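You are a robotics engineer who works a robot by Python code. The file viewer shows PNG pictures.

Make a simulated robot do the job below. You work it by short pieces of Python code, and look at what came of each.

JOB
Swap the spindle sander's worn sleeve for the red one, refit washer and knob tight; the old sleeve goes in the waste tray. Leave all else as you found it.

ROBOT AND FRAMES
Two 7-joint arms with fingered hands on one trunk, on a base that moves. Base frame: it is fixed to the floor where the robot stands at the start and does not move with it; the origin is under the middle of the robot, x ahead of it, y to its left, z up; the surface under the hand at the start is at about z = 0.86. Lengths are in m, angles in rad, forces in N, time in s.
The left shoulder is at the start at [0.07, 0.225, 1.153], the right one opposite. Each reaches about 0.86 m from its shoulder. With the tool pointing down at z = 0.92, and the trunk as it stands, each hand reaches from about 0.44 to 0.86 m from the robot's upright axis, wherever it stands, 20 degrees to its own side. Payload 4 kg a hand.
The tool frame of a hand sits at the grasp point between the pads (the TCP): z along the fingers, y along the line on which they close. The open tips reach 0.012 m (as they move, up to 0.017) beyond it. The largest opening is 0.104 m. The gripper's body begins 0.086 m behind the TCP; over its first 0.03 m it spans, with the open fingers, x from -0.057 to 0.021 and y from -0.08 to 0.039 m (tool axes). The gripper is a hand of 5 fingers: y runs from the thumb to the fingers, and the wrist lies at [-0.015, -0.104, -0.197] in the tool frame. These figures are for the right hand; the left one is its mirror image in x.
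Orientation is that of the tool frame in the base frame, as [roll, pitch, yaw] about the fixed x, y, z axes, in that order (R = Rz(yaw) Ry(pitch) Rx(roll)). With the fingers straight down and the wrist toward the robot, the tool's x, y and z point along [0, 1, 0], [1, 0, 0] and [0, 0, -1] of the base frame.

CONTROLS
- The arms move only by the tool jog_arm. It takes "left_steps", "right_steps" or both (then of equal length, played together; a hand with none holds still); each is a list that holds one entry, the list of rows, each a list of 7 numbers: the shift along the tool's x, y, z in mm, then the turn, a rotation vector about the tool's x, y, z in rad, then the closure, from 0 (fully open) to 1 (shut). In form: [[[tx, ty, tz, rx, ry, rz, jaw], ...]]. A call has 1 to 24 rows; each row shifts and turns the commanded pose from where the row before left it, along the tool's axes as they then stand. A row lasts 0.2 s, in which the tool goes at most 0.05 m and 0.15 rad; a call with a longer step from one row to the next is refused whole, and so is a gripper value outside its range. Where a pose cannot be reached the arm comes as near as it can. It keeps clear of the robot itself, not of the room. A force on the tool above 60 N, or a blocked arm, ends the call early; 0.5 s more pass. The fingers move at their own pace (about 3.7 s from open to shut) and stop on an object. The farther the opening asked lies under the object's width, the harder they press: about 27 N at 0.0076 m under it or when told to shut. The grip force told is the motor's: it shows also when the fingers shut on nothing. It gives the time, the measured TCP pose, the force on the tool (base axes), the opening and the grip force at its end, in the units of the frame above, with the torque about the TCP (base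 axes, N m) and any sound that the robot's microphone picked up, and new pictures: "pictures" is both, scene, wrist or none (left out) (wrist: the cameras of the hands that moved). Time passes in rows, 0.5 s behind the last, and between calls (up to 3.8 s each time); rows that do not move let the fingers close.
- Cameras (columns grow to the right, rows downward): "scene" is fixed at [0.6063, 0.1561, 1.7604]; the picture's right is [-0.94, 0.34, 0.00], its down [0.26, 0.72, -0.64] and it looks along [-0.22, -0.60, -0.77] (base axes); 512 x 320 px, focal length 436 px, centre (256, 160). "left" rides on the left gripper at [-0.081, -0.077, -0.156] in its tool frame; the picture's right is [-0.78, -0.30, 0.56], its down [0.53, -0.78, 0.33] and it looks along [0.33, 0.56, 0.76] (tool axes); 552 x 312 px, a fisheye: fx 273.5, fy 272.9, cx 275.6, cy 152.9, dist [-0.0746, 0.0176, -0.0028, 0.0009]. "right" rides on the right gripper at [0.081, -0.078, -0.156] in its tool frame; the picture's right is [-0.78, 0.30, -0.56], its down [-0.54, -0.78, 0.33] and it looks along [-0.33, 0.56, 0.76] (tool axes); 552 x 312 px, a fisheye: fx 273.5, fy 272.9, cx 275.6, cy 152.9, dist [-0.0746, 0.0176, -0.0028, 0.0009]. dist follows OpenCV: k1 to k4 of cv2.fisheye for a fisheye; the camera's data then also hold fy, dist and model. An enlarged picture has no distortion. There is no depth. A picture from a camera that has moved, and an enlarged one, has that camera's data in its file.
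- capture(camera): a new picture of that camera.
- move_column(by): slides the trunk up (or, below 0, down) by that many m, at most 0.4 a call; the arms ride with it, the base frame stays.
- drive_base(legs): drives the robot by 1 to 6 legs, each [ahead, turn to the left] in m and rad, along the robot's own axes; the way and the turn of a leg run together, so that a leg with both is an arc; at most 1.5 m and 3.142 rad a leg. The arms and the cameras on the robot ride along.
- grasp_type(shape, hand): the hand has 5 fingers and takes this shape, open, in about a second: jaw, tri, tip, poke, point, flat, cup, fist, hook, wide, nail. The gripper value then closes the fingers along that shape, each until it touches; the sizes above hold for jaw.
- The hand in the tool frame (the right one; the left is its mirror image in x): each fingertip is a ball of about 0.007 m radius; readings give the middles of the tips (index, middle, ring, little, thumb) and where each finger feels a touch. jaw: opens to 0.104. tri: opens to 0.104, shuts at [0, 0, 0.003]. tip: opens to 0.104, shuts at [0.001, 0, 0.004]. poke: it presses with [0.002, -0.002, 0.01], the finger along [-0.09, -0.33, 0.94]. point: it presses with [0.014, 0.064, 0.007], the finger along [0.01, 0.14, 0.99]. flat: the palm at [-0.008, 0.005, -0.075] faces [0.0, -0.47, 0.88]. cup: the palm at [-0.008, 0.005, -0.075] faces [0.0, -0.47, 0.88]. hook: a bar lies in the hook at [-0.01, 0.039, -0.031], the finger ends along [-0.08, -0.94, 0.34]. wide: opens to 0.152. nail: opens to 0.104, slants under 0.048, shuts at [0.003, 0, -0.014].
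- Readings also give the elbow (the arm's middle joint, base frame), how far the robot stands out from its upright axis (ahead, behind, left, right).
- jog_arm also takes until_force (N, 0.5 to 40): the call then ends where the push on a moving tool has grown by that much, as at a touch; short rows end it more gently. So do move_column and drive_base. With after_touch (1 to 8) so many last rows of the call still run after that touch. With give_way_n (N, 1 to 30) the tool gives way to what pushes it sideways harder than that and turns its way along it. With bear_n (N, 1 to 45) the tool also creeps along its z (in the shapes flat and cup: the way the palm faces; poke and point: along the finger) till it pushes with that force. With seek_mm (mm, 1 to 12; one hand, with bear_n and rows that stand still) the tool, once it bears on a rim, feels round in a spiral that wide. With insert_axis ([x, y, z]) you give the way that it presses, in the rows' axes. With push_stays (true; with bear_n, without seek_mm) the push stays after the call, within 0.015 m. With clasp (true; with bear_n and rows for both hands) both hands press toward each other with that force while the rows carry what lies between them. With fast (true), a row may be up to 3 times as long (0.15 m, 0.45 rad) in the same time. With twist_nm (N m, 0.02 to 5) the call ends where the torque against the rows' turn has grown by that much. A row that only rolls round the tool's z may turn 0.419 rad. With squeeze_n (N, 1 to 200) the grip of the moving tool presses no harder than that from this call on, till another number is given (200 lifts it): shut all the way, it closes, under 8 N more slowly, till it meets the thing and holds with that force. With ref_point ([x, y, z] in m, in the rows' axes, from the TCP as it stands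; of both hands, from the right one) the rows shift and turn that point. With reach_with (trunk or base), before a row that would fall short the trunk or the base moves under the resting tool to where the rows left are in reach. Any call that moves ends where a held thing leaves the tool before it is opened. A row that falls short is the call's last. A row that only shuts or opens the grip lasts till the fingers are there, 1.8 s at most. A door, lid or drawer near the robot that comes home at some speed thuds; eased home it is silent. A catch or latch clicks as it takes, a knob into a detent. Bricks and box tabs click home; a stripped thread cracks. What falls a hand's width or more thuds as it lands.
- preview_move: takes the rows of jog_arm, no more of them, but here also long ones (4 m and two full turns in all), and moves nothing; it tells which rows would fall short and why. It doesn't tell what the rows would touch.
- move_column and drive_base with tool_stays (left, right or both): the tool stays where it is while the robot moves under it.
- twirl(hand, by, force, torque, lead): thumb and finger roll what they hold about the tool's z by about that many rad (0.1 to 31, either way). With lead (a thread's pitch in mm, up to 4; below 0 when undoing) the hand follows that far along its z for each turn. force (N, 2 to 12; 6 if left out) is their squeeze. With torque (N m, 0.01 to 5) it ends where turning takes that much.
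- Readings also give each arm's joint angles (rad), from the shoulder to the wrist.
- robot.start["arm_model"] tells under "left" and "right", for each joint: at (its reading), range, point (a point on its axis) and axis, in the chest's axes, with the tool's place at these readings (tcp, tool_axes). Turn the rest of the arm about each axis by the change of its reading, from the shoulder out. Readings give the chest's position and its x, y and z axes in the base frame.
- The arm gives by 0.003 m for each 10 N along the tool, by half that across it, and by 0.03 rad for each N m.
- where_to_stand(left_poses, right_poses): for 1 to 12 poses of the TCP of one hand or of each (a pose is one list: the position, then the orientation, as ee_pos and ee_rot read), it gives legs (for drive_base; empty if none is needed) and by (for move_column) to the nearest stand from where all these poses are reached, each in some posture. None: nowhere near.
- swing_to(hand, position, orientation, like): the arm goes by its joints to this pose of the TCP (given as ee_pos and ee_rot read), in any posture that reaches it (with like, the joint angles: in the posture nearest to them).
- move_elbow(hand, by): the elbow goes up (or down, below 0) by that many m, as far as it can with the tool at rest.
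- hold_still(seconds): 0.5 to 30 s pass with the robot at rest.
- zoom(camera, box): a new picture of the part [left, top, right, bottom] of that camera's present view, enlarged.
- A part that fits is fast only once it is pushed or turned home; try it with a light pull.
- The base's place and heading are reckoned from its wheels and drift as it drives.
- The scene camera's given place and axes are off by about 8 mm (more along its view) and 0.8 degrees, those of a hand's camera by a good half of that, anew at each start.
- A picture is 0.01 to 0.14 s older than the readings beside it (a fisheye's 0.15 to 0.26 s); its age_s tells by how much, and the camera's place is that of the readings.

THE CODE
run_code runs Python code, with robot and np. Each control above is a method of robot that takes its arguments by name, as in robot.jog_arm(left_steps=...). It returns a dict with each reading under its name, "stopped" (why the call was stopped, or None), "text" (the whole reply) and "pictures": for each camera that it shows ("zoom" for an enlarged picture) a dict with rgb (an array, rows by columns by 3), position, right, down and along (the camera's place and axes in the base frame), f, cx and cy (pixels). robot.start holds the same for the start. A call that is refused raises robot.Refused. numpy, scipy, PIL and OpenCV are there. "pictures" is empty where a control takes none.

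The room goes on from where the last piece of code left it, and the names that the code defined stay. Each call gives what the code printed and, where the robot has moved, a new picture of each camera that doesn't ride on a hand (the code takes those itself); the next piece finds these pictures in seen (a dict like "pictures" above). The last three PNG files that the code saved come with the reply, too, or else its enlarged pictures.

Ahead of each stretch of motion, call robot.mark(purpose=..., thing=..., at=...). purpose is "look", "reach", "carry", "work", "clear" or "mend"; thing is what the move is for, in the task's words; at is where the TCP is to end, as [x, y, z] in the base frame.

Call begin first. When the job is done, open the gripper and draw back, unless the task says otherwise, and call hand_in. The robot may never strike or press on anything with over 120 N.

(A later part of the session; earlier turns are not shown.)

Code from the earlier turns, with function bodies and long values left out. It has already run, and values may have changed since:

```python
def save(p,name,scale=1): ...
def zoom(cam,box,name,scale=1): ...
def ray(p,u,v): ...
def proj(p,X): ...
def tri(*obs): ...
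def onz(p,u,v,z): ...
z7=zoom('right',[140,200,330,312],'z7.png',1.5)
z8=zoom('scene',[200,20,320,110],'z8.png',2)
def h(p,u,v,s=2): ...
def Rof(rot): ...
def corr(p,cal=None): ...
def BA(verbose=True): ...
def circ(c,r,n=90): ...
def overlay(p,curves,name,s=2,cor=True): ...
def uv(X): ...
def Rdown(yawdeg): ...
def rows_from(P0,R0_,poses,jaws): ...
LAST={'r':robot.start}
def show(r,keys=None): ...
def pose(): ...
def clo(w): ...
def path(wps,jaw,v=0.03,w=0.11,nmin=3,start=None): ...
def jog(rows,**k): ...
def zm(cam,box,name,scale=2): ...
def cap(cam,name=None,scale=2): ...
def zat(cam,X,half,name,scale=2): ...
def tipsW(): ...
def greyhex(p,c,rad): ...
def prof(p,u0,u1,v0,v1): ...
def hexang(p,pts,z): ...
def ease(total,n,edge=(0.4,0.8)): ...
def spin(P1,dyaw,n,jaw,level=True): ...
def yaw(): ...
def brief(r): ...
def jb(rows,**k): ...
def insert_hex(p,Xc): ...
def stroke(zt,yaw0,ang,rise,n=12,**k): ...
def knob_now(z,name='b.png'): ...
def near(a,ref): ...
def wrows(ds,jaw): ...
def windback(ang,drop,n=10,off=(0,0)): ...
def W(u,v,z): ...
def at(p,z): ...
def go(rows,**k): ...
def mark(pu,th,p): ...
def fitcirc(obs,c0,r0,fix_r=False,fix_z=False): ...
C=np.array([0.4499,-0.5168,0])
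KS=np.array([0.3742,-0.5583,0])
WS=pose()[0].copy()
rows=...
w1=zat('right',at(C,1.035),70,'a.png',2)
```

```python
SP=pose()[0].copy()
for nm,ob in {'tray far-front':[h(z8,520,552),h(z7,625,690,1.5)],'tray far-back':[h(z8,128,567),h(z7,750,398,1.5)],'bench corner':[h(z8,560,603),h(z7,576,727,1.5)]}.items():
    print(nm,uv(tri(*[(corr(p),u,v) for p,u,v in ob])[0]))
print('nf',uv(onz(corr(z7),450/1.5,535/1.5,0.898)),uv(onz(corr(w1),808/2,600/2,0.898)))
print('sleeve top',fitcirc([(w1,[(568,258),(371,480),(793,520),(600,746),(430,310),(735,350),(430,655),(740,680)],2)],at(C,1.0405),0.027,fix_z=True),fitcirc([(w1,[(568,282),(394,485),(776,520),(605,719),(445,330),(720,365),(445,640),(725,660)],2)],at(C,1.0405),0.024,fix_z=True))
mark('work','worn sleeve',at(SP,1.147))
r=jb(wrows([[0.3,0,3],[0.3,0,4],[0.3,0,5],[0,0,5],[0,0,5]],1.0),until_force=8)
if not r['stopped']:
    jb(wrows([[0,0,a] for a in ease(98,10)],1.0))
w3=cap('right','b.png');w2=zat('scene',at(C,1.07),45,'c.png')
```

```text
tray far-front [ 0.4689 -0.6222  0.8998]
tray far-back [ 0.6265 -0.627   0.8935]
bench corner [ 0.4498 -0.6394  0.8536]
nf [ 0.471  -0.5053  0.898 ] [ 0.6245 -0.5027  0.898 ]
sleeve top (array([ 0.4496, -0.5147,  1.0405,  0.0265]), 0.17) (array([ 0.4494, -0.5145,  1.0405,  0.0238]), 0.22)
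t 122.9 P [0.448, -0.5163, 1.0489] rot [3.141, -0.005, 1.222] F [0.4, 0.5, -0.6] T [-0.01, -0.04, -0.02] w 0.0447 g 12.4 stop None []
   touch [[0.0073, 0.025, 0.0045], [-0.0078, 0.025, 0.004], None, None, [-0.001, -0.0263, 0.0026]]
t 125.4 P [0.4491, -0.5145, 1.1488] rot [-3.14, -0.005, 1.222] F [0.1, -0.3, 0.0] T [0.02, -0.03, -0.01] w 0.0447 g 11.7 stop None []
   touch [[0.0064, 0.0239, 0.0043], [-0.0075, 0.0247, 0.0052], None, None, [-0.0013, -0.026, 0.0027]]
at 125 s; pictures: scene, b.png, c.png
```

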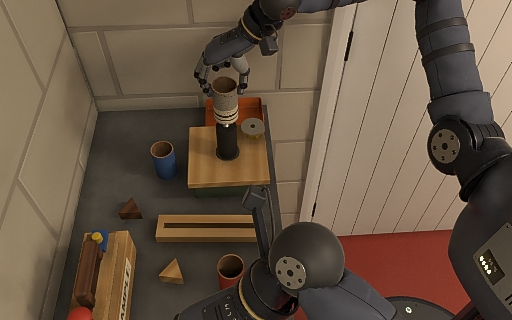

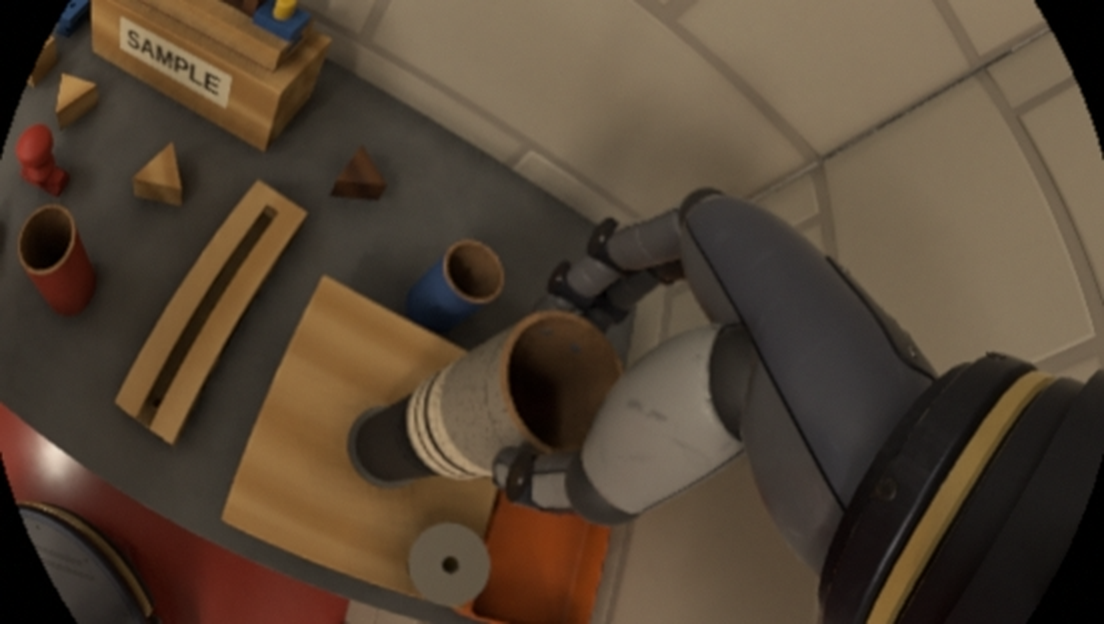

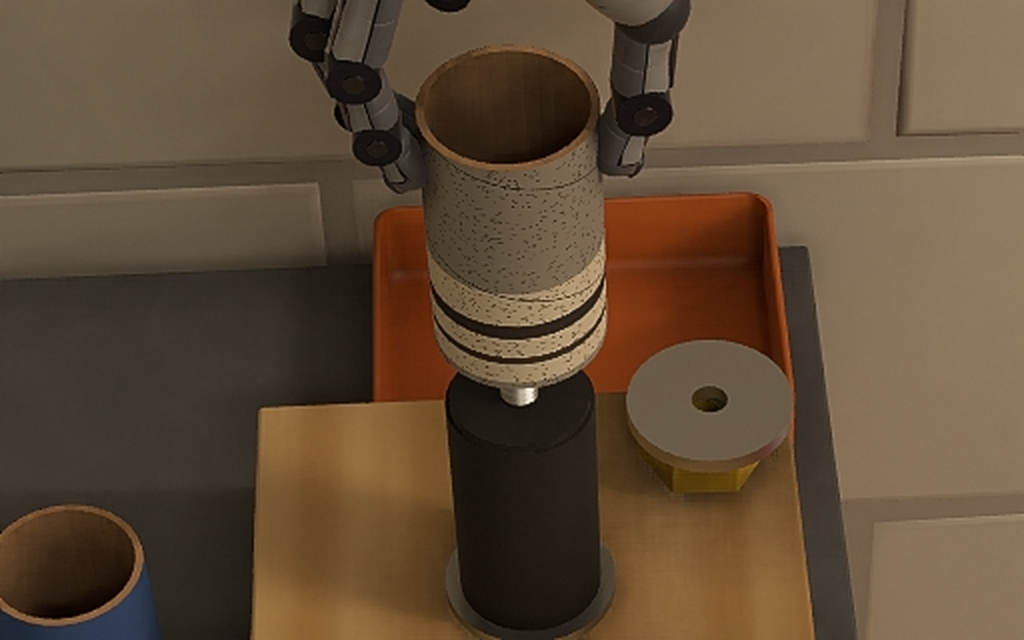

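```python
TR=W(0.555,-0.552,0)
mark('carry','worn sleeve',at(TR,0.938))
rows=path([(at(C+0.55*(TR-C),1.142),Rdown(64)),(at(TR,1.06),Rdown(58)),(at(TR,0.950),Rdown(58))],1.0,v=0.03,w=0.12);print(len(rows))
r=go(rows)
if not r['stopped']: jb([[0,0,2.5,0,0,0,1.0]]*9,until_force=2)
w3=cap('right','b.png');w2=zat('scene',at(TR,0.98),55,'c.png')
```

```text
14
t 128.7 P [0.392, -0.679, 0.9498] rot [3.134, 0.002, 1.008] F [-0.1, 0.2, -0.8] T [0.04, -0.02, 0.01] w 0.0445 g 11.7 stop None []
   touch [[0.0067, 0.0246, 0.0044], [-0.0077, 0.0248, 0.0037], None, None, [-0.0009, -0.0258, 0.0039]]
t 130.2 P [0.3923, -0.6785, 0.9424] rot [3.137, 0.002, 1.01] F [-1.0, 0.2, 2.0] T [0.0, 0.02, 0.0] w 0.0445 g 11.6 stop stopped in row 5 (right hand): the force on the tool changed by as much as was asked; the commanded pose now lies on the row's line, as far along as the tool got ["stopped in row 5 (right hand): the force on the tool changed by as much as was asked; the commanded pose now lies on the row's line, as far along as the tool got"]
   touch [[0.0072, 0.0245, 0.0042], [-0.0082, 0.0249, 0.0041], None, None, [-0.0001, -0.0254, 0.0036]]
at 130 s; pictures: scene, b.png, c.png
```

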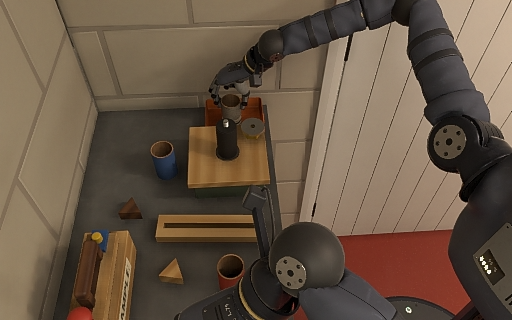

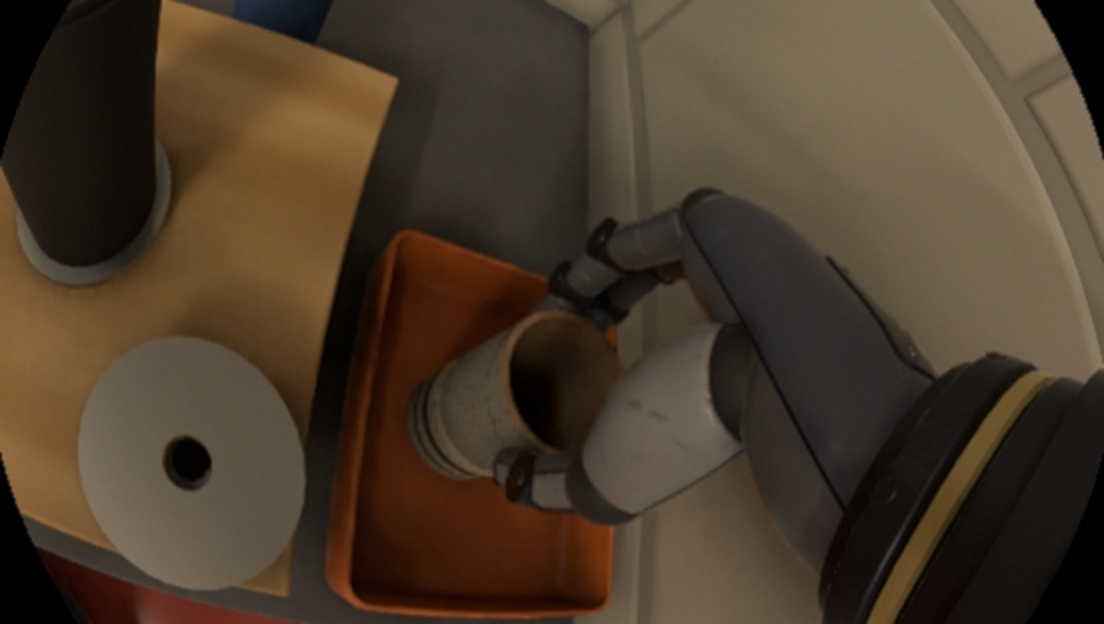

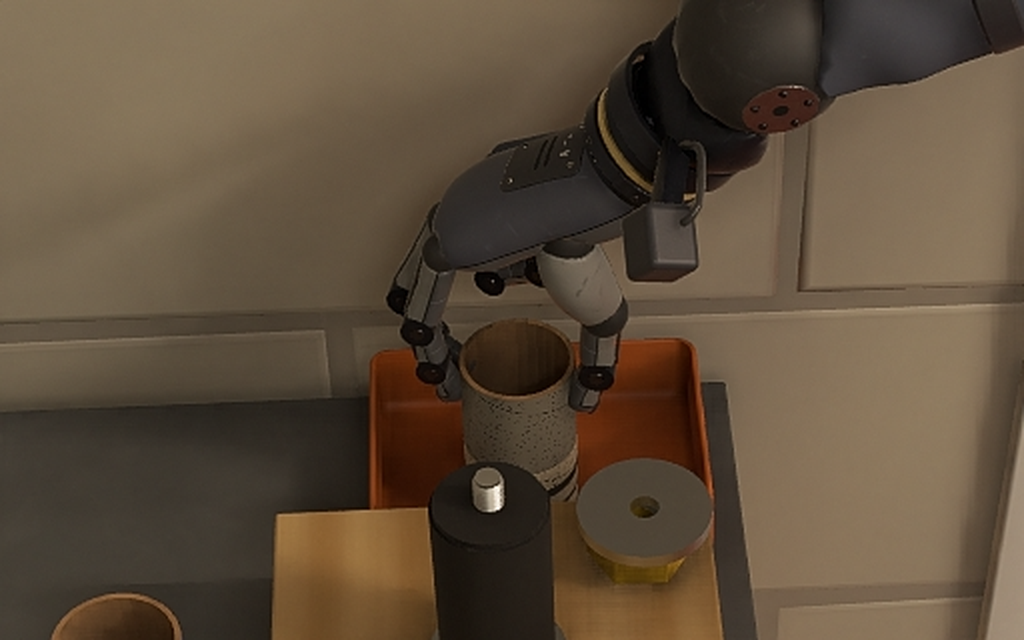

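```python
RD=np.array([0.529,-0.2262,0])
P0=pose()[0].copy()
mark('clear','worn sleeve',at(P0,0.99))
rows=[[0,0,0,0,0,0,clo(0.074)]]
jb(rows)
mark('reach','red sleeve',at(RD,0.934))
rows=path([(at(P0,0.995),Rdown(58)),(at(C+0.5*(P0-C),1.085),Rdown(64)),(at(C+0.15*(RD-C),1.098),Rdown(72)),(at(C+0.85*(RD-C),1.03),Rdown(83)),(at(RD,0.978),Rdown(85))],clo(0.076),v=0.034,w=0.12);print(len(rows))
go(rows)
w1=zat('right',at(RD,0.94),75,'b.png',2);w2=zat('scene',at(RD,0.94),40,'c.png');w3=zat('left',at(RD,0.94),40,'a.png')
```

```text
t 131.7 P [0.3924, -0.6786, 0.942] rot [3.134, 0.004, 1.008] F [-0.04, -0.23, 0.12] T [0.0, 0.03, 0.0] w 0.0733 g 0.1 stop None []
22
t 136.6 P [0.5276, -0.2277, 0.9795] rot [-3.134, -0.001, 1.483] F [0.0, 0.0, 0.2] T [0.0, 0.02, -0.01] w 0.0739 g 0.0 stop None []
at 137 s; pictures: scene, b.png, c.png, a.png
```

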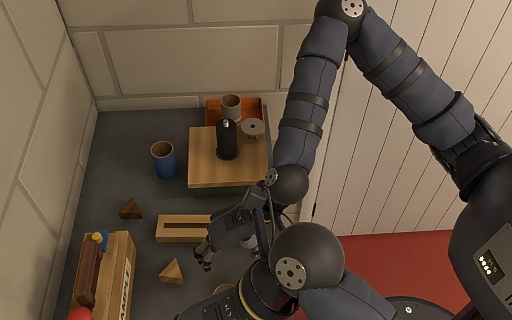

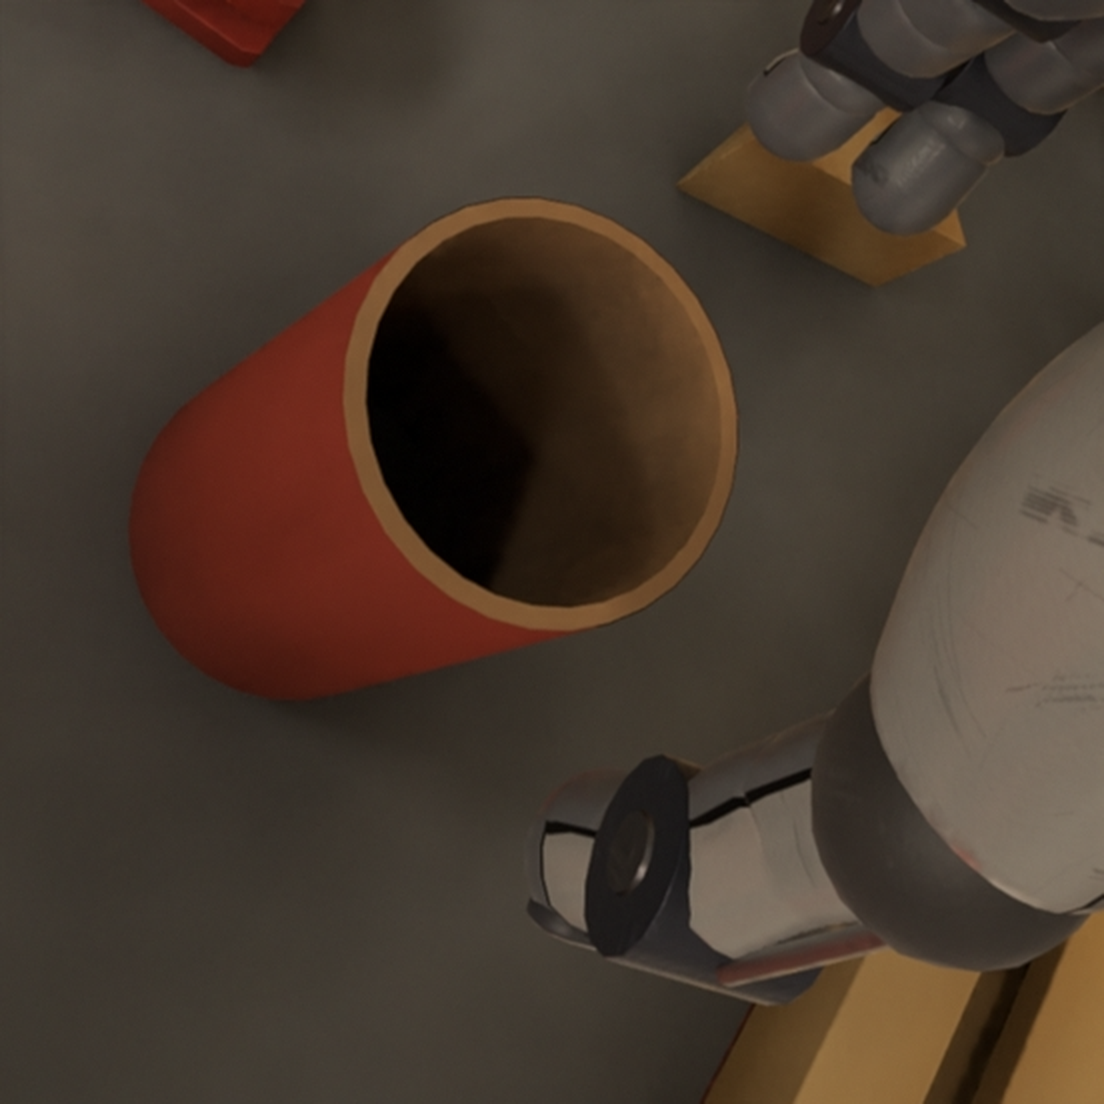

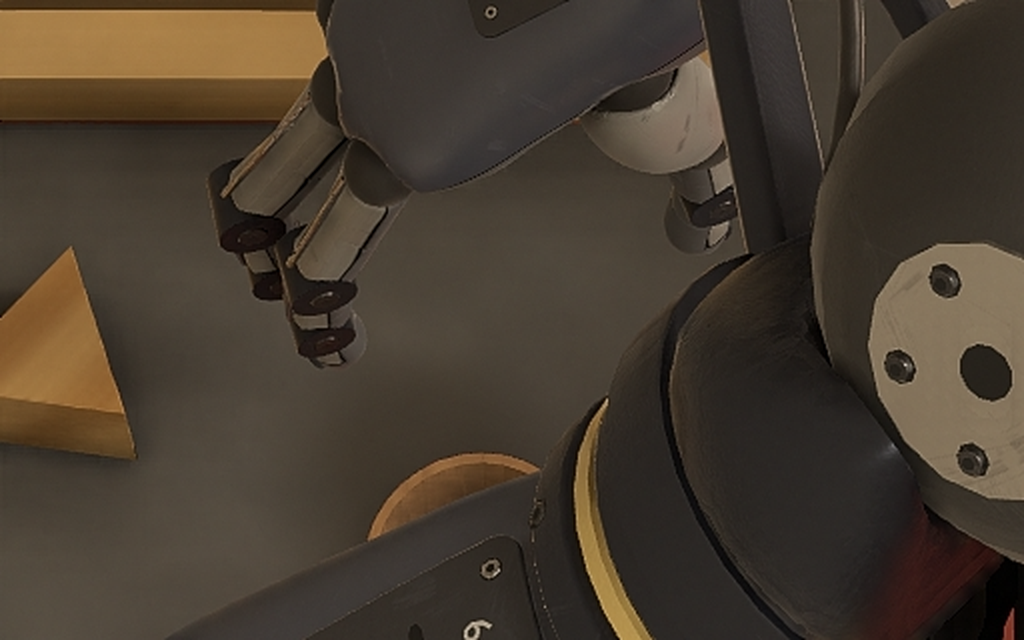

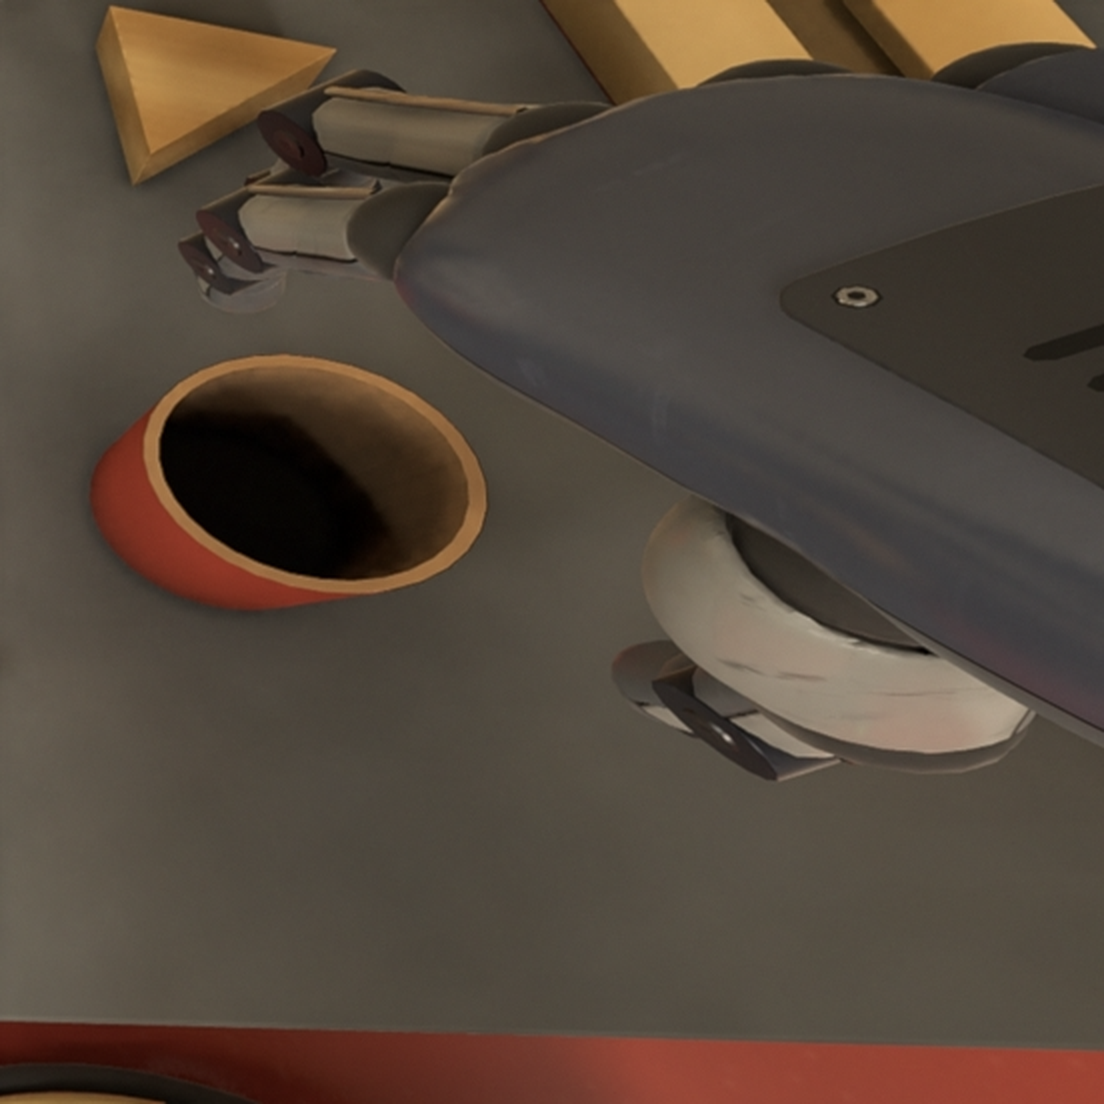

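```python
o1=(w1,[(522,197),(344,390),(738,430),(555,632),(400,250),(672,265),(405,555),(690,570)],2)
o2=(w3,[(272,354),(143,445),(487,497),(345,593),(180,382),(425,402),(205,548),(450,563)],2)
print(fitcirc([o1],at(RD,0.948),0.0266,fix_r=True));print(fitcirc([o1,o2],at(RD,0.948),0.0266))
w4=zat('right',at(RD,0.94),75,'b.png',1)
print(np.abs(w4['rgb'].astype(float)-w1['rgb']).mean())
L1=cap('left','a.png');S1=cap('scene','c.png',2.5)
print(LAST['r']['text'])
```

```text
(array([ 0.5325, -0.2122,  0.9521,  0.0266]), 0.08)
(array([ 0.5364, -0.2147,  0.9436,  0.0276]), 0.71)
11.504732461667716
t: 136.6
left_ee_pos: [0.6056, -0.0319, 1.1698]
left_ee_rot: [3.141, -0.001, 1.57]
left_wrist_force: [-0.1, 1.4, 0.1]
left_ft_torque: [0.0, -0.01, -0.04]
left_gripper_width: 0.1036
left_finger_force: 0.1
left_shape: jaw
left_fingertips: [[-0.0057, 0.0585, 0.0031], [0.0111, 0.0591, 0.0043], [0.0284, 0.0601, 0.0004], [0.0429, 0.0568, -0.019], [-0.0001, -0.0585, 0.0027]]
left_joint angles: [1.936, 0.141, -1.419, 1.271, -1.868, 1.592, -2.039]
left_elbow: [0.3774, 0.2524, 1.2714]
right_ee_pos: [0.5276, -0.2277, 0.9795]
right_ee_rot: [-3.134, -0.001, 1.483]
right_wrist_force: [0.0, 0.0, 0.2]
right_ft_torque: [0.0, 0.02, -0.01]
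right_gripper_width: 0.0739
right_finger_force: 0.0
right_shape: tri
right_fingertips: [[0.0091, 0.0452, 0.0045], [-0.0082, 0.0442, 0.0036], [-0.0254, -0.0065, -0.0551], [-0.0373, -0.0081, -0.0617], [-0.0004, -0.0462, 0.0027]]
right_joint angles: [-0.737, 2.381, 0.614, 2.098, 1.216, -0.852, 1.484]
right_elbow: [0.2479, -0.4441, 1.3224]
right joints allow a turn about the tool's z of: [1.222, -0.524]
trunk travel left (down, up): [-0.647, 0.293]
robot x, y, heading: [0.0002, -0.0004, 0.0]
stands out: [0.682, 0.27, 0.322, 0.524]
chest position: [0.0008, 0.0004, 1.1517]
chest axes: [[1.0, 0.0, -0.0002], [0.0, 1.0, 0.0002], [0.0002, -0.0002, 1.0]]
at 137 s; pictures: b.png, a.png, c.png
```

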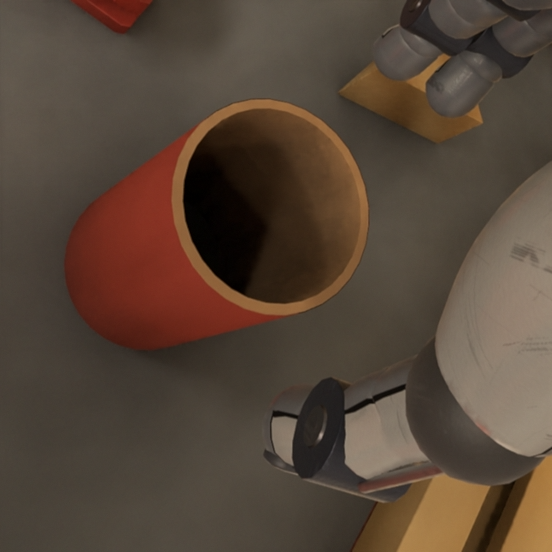

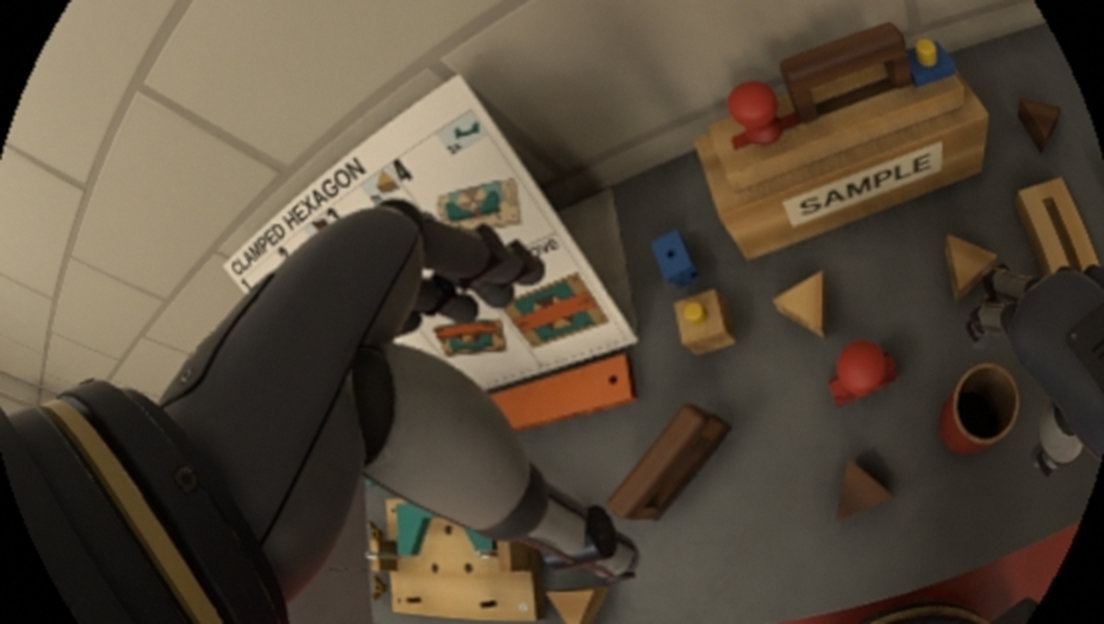

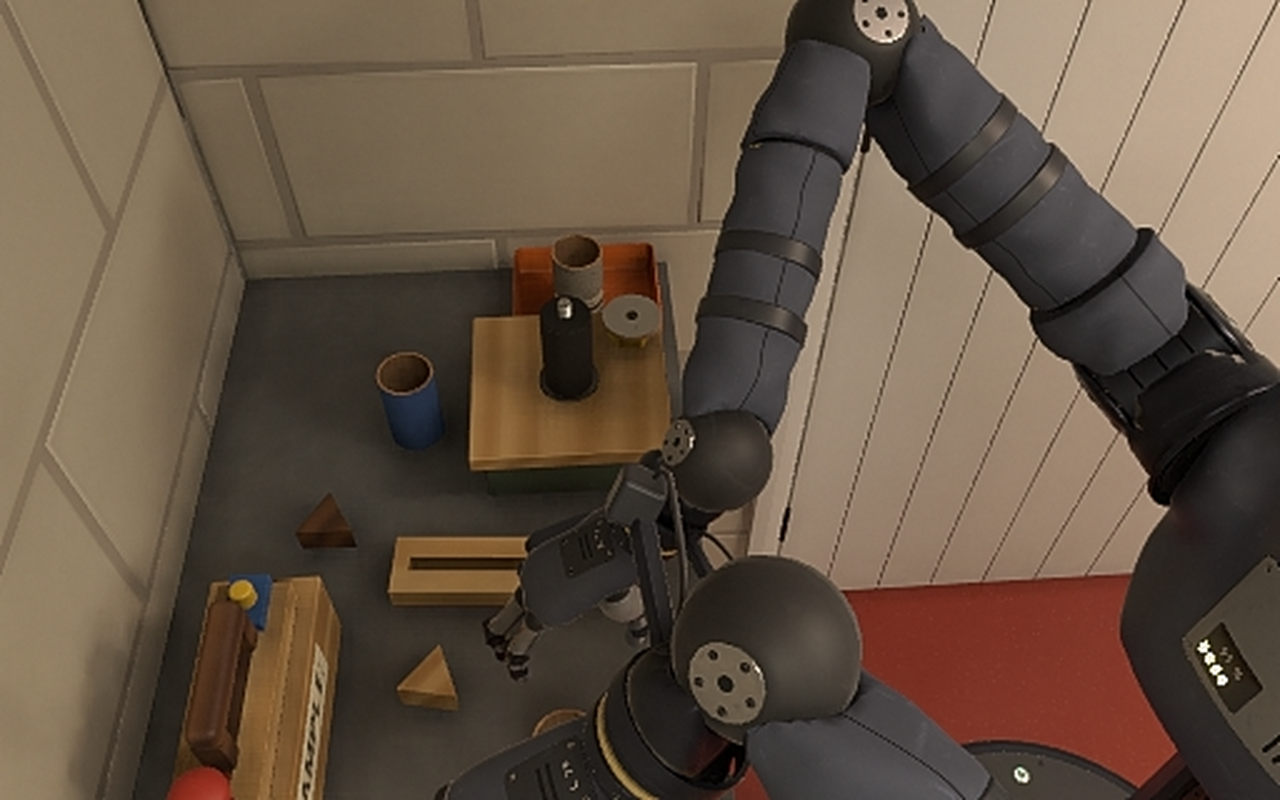

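```python
brief(robot.hold_still(seconds=1.0))
L1=cap('left','a.png');R2=cap('right','b.png');S1=cap('scene','c.png',2.5)
```

```text
t 137.6 P [0.5275, -0.2282, 0.9793] rot [-3.134, -0.001, 1.483] F [0.24, -0.19, 0.13] T [0.01, 0.07, 0.02] w 0.0739 g 0.1 stop None []
at 138 s; pictures: scene, a.png, b.png, c.png
```

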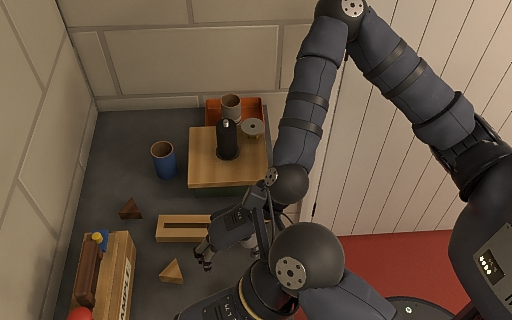

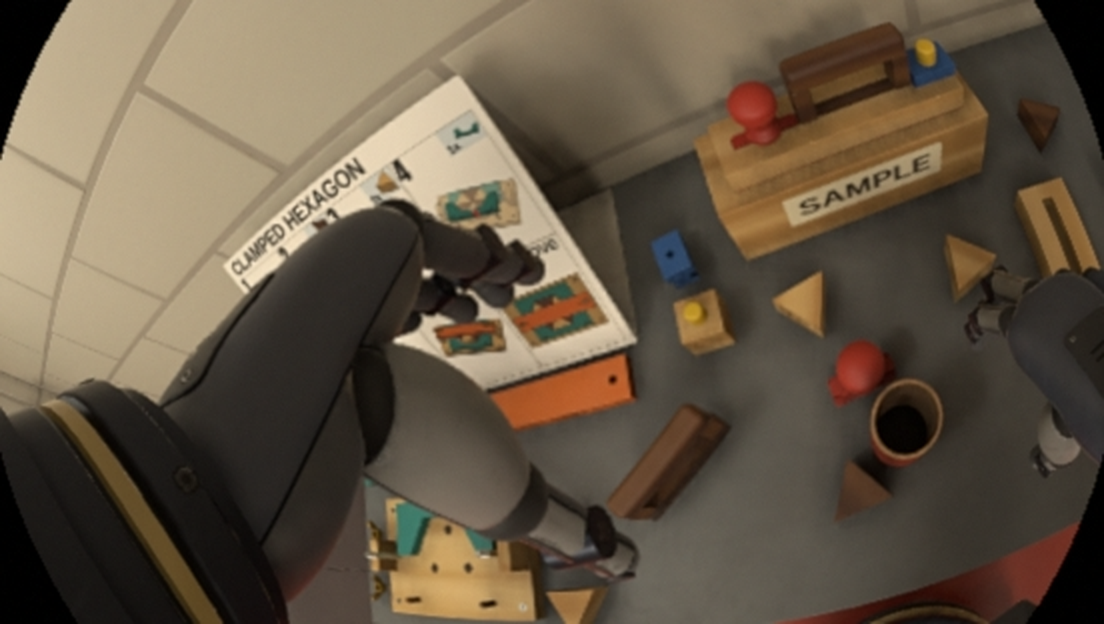

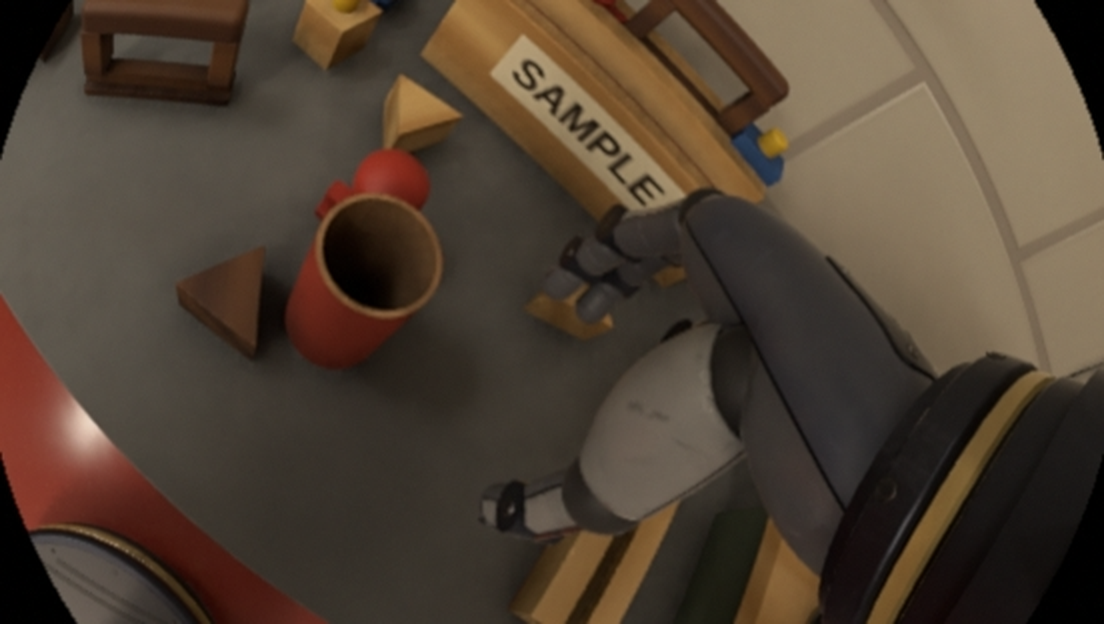

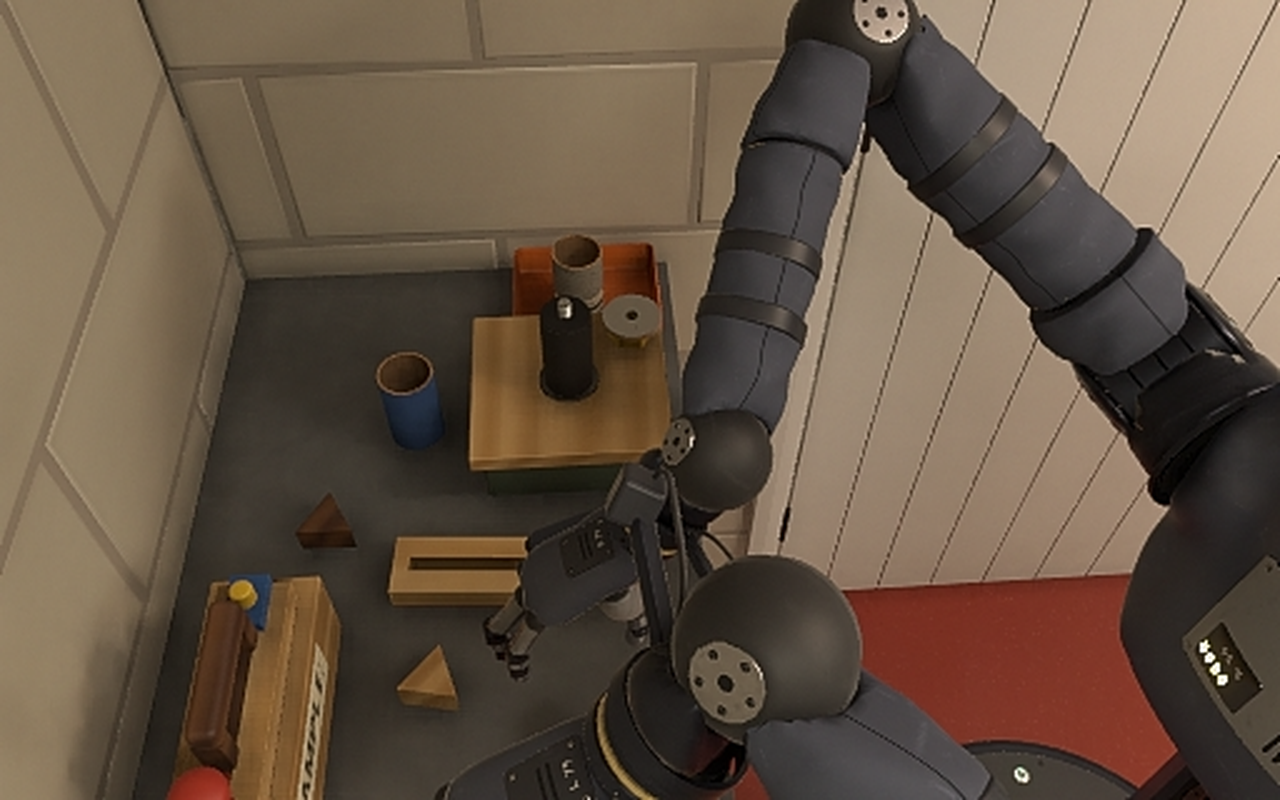

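```python
X=onz(corr(R2),379/2,256/2,0.95);print(X)
w1=zat('right',X-[0,0,0.02],55,'b.png',2);w3=zat('left',X-[0,0,0.02],45,'a.png')
```

```text
[ 0.5581 -0.1556  0.95  ]
at 138 s; pictures: b.png, a.png
```

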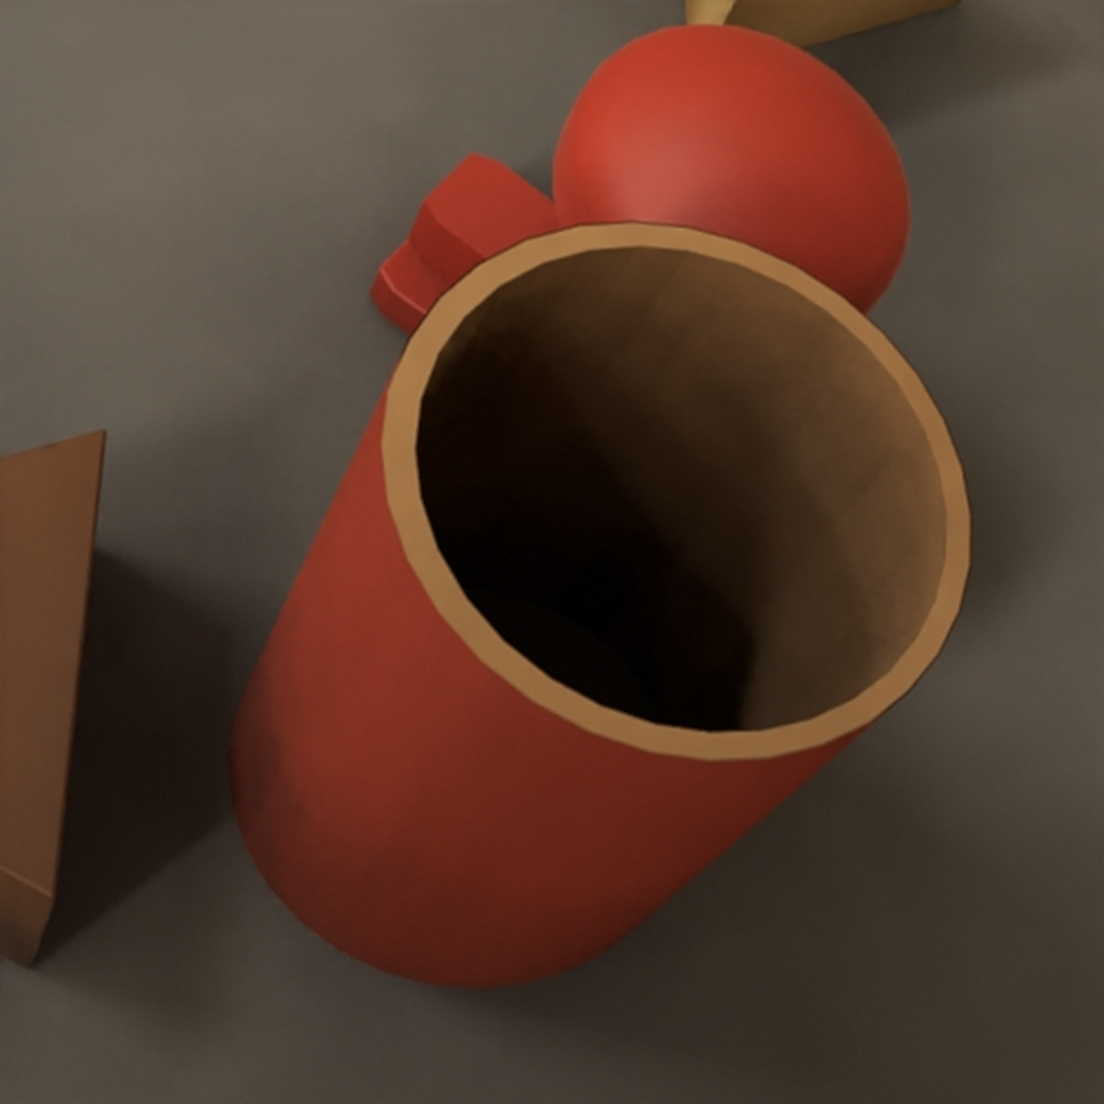

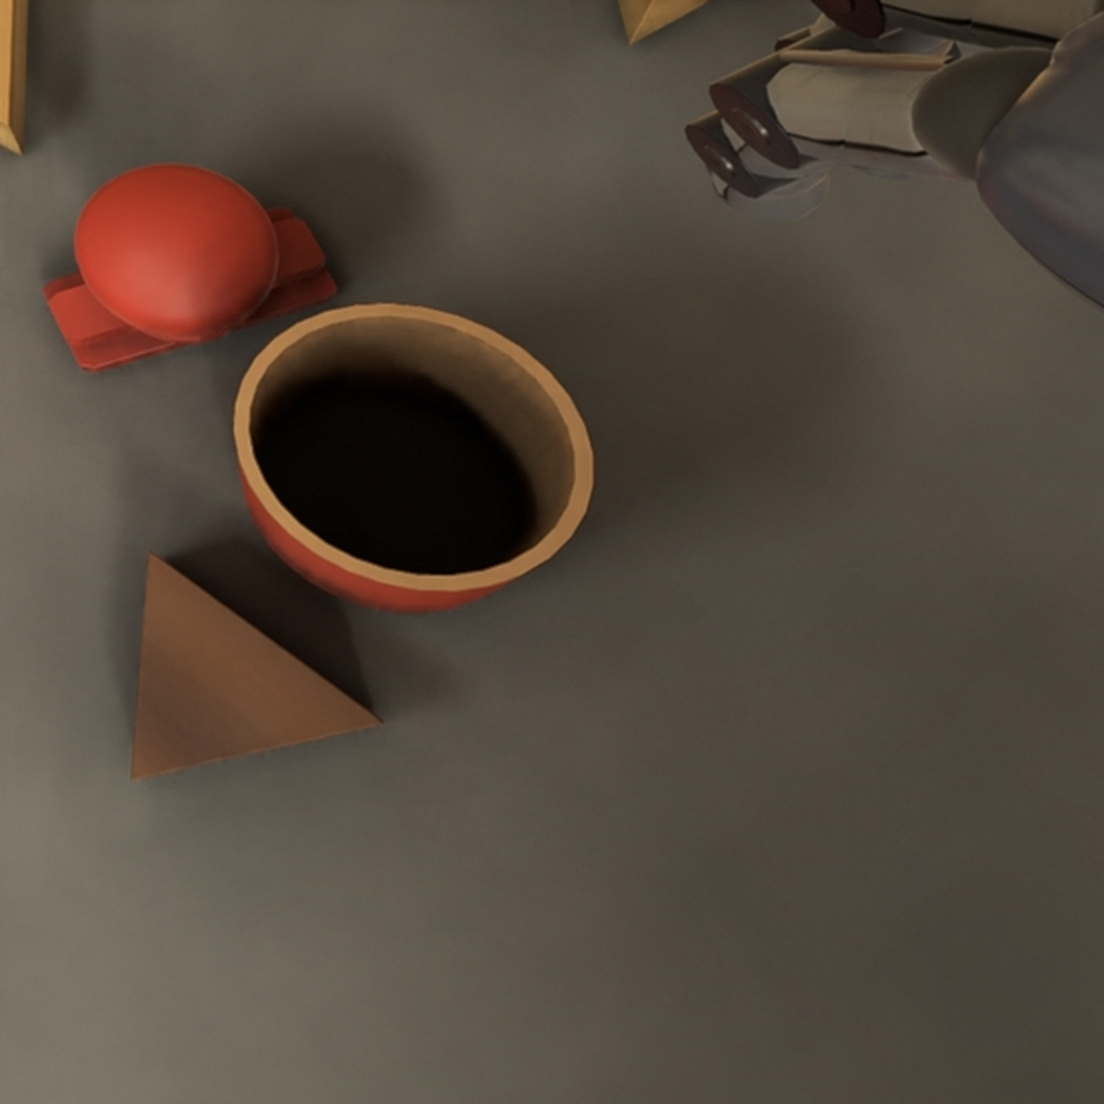

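```python
o1=(w1,[(635,221),(382,445),(971,520),(720,761),(440,298),(862,310),(483,660),(905,697)],2)
o2=(w3,[(385,303),(234,420),(594,465),(440,590),(285,330),(530,355),(285,530),(550,555)],2)
x,_=fitcirc([o1],X,0.0266,fix_r=True);print(x,_);print(fitcirc([o1,o2],X,0.0266))
print('red knob part',tri(h(corr(w1),730,180),h(corr(w3),177,250)))
RD=at(x,0);zr=x[2]
mark('reach','red sleeve',at(RD,0.936))
go(path([(at(RD,0.974),Rdown(98))],clo(0.076),v=0.025))
w1=zat('right',at(RD,0.94),75,'b.png',2);w3=zat('left',at(RD,0.94),50,'a.png',1)
```

```text
[ 0.5583 -0.1554  0.9527  0.0266] 0.07
(array([ 0.5624, -0.1558,  0.9456,  0.0274]), 0.29)
red knob part (array([ 0.6201, -0.1471,  0.9116]), [0.0008, 0.0008])
t 139.1 P [0.558, -0.1547, 0.9727] rot [3.139, -0.002, 1.712] F [-0.8, 0.9, 1.0] T [0.02, 0.0, -0.03] w 0.0739 g 0.1 stop None []
at 139 s; pictures: scene, b.png, a.png
```

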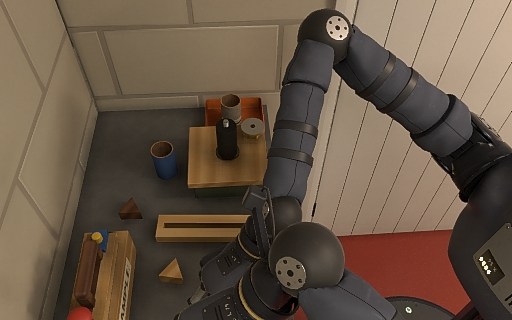

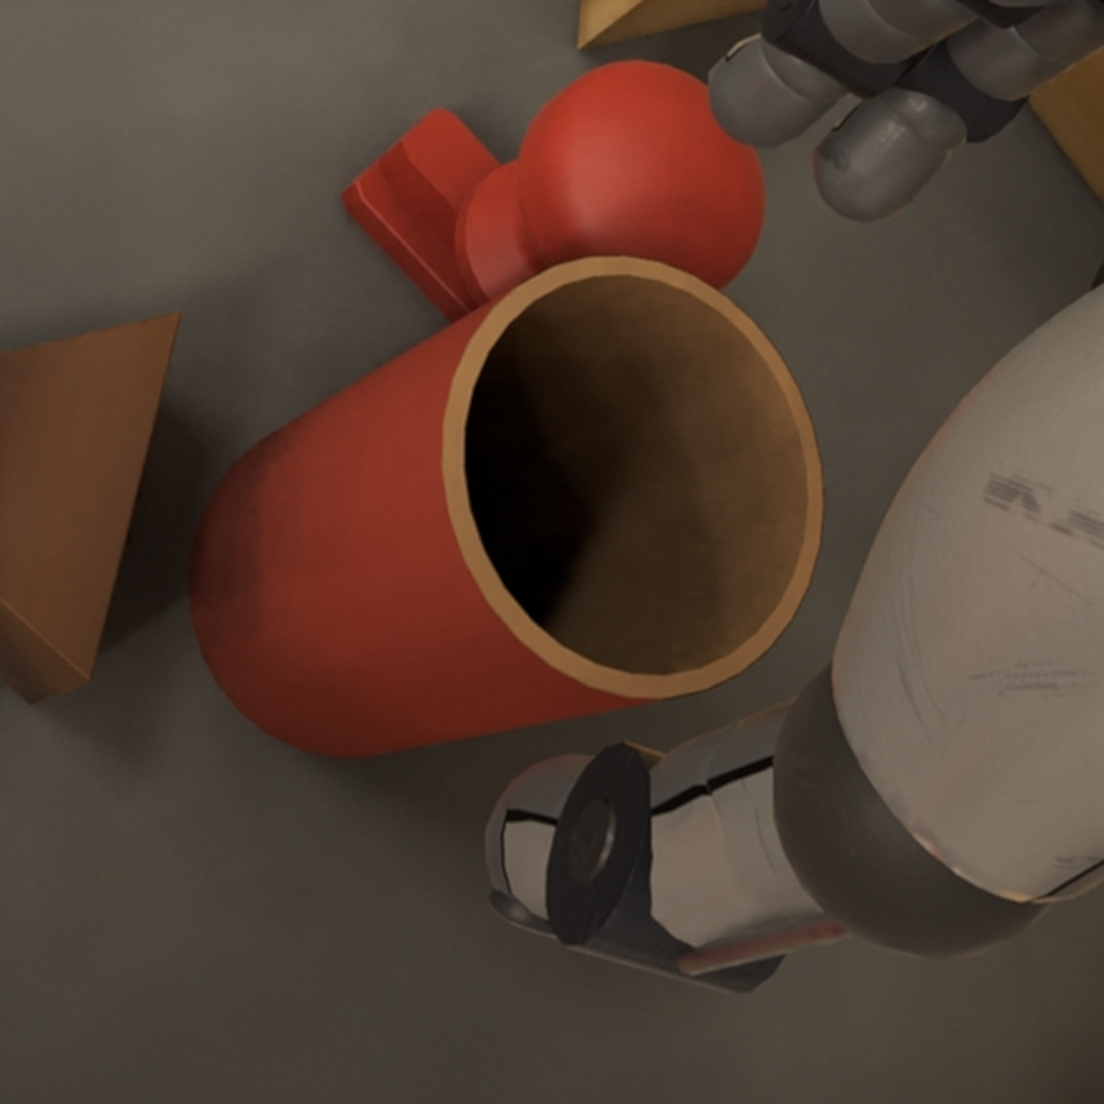

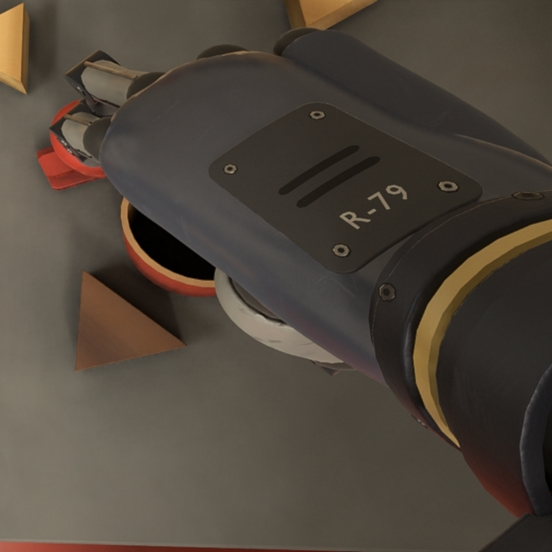

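```python
o1=(w1,[(615,256),(442,455),(824,490),(650,699),(495,305),(755,322),(500,615),(780,640)],2)
x,_=fitcirc([o1],X,0.0266,fix_r=True);print(x,_)
assert np.linalg.norm(x[:2]-RD[:2])<0.004
RD=(RD+at(x,0))/2+[0.0005,0,0]
go(path([(at(RD,0.938),Rdown(98))],clo(0.067),v=0.015))
w0=zat('right',at(RD,0.93),80,'a.png',1)
show(robot.jog_arm(right_steps=[[[0,0,0,0,0,0,1.0]]*3],squeeze_n=12))
w1=zat('right',at(RD,0.93),80,'b.png',2)
```

```text
[ 0.559  -0.155   0.9536  0.0266] 0.15
t 140.3 P [0.5594, -0.154, 0.9393] rot [3.138, 0.002, 1.712] F [0.3, -0.8, 0.0] T [0.02, 0.03, 0.01] w 0.0665 g 0.1 stop None []
t: 142.2
right_ee_pos: [0.5594, -0.1541, 0.9392]
right_ee_rot: [3.138, 0.002, 1.712]
right_wrist_force: [-0.1, 0.1, -0.6]
right_mean force: [-0.06, 0.14, 0.0]
right_ft_torque: [-0.01, 0.0, 0.0]
right_gripper_width: 0.0464
right_finger_force: 11.9
right_shape: tri
right_fingertips: [[0.0097, 0.0287, 0.0035], [-0.0095, 0.0309, 0.0035], [-0.0252, -0.0071, -0.0627], [-0.0357, -0.0071, -0.0685], [0.0004, -0.0324, 0.0032]]
right_touch: [[0.0071, 0.0244, 0.0041], [-0.007, 0.0264, 0.0041], -, -, [0.0016, -0.0269, 0.0031]]
right_joint angles: [-0.969, 2.531, 0.745, 1.958, 1.129, -0.737, 1.424]
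right_elbow: [0.3087, -0.404, 1.2962]
right joints allow a turn about the tool's z of: [0.349, -0.349]
chest position: [0.0002, -0.0006, 1.1513]
at 142 s; pictures: scene, a.png, b.png
```

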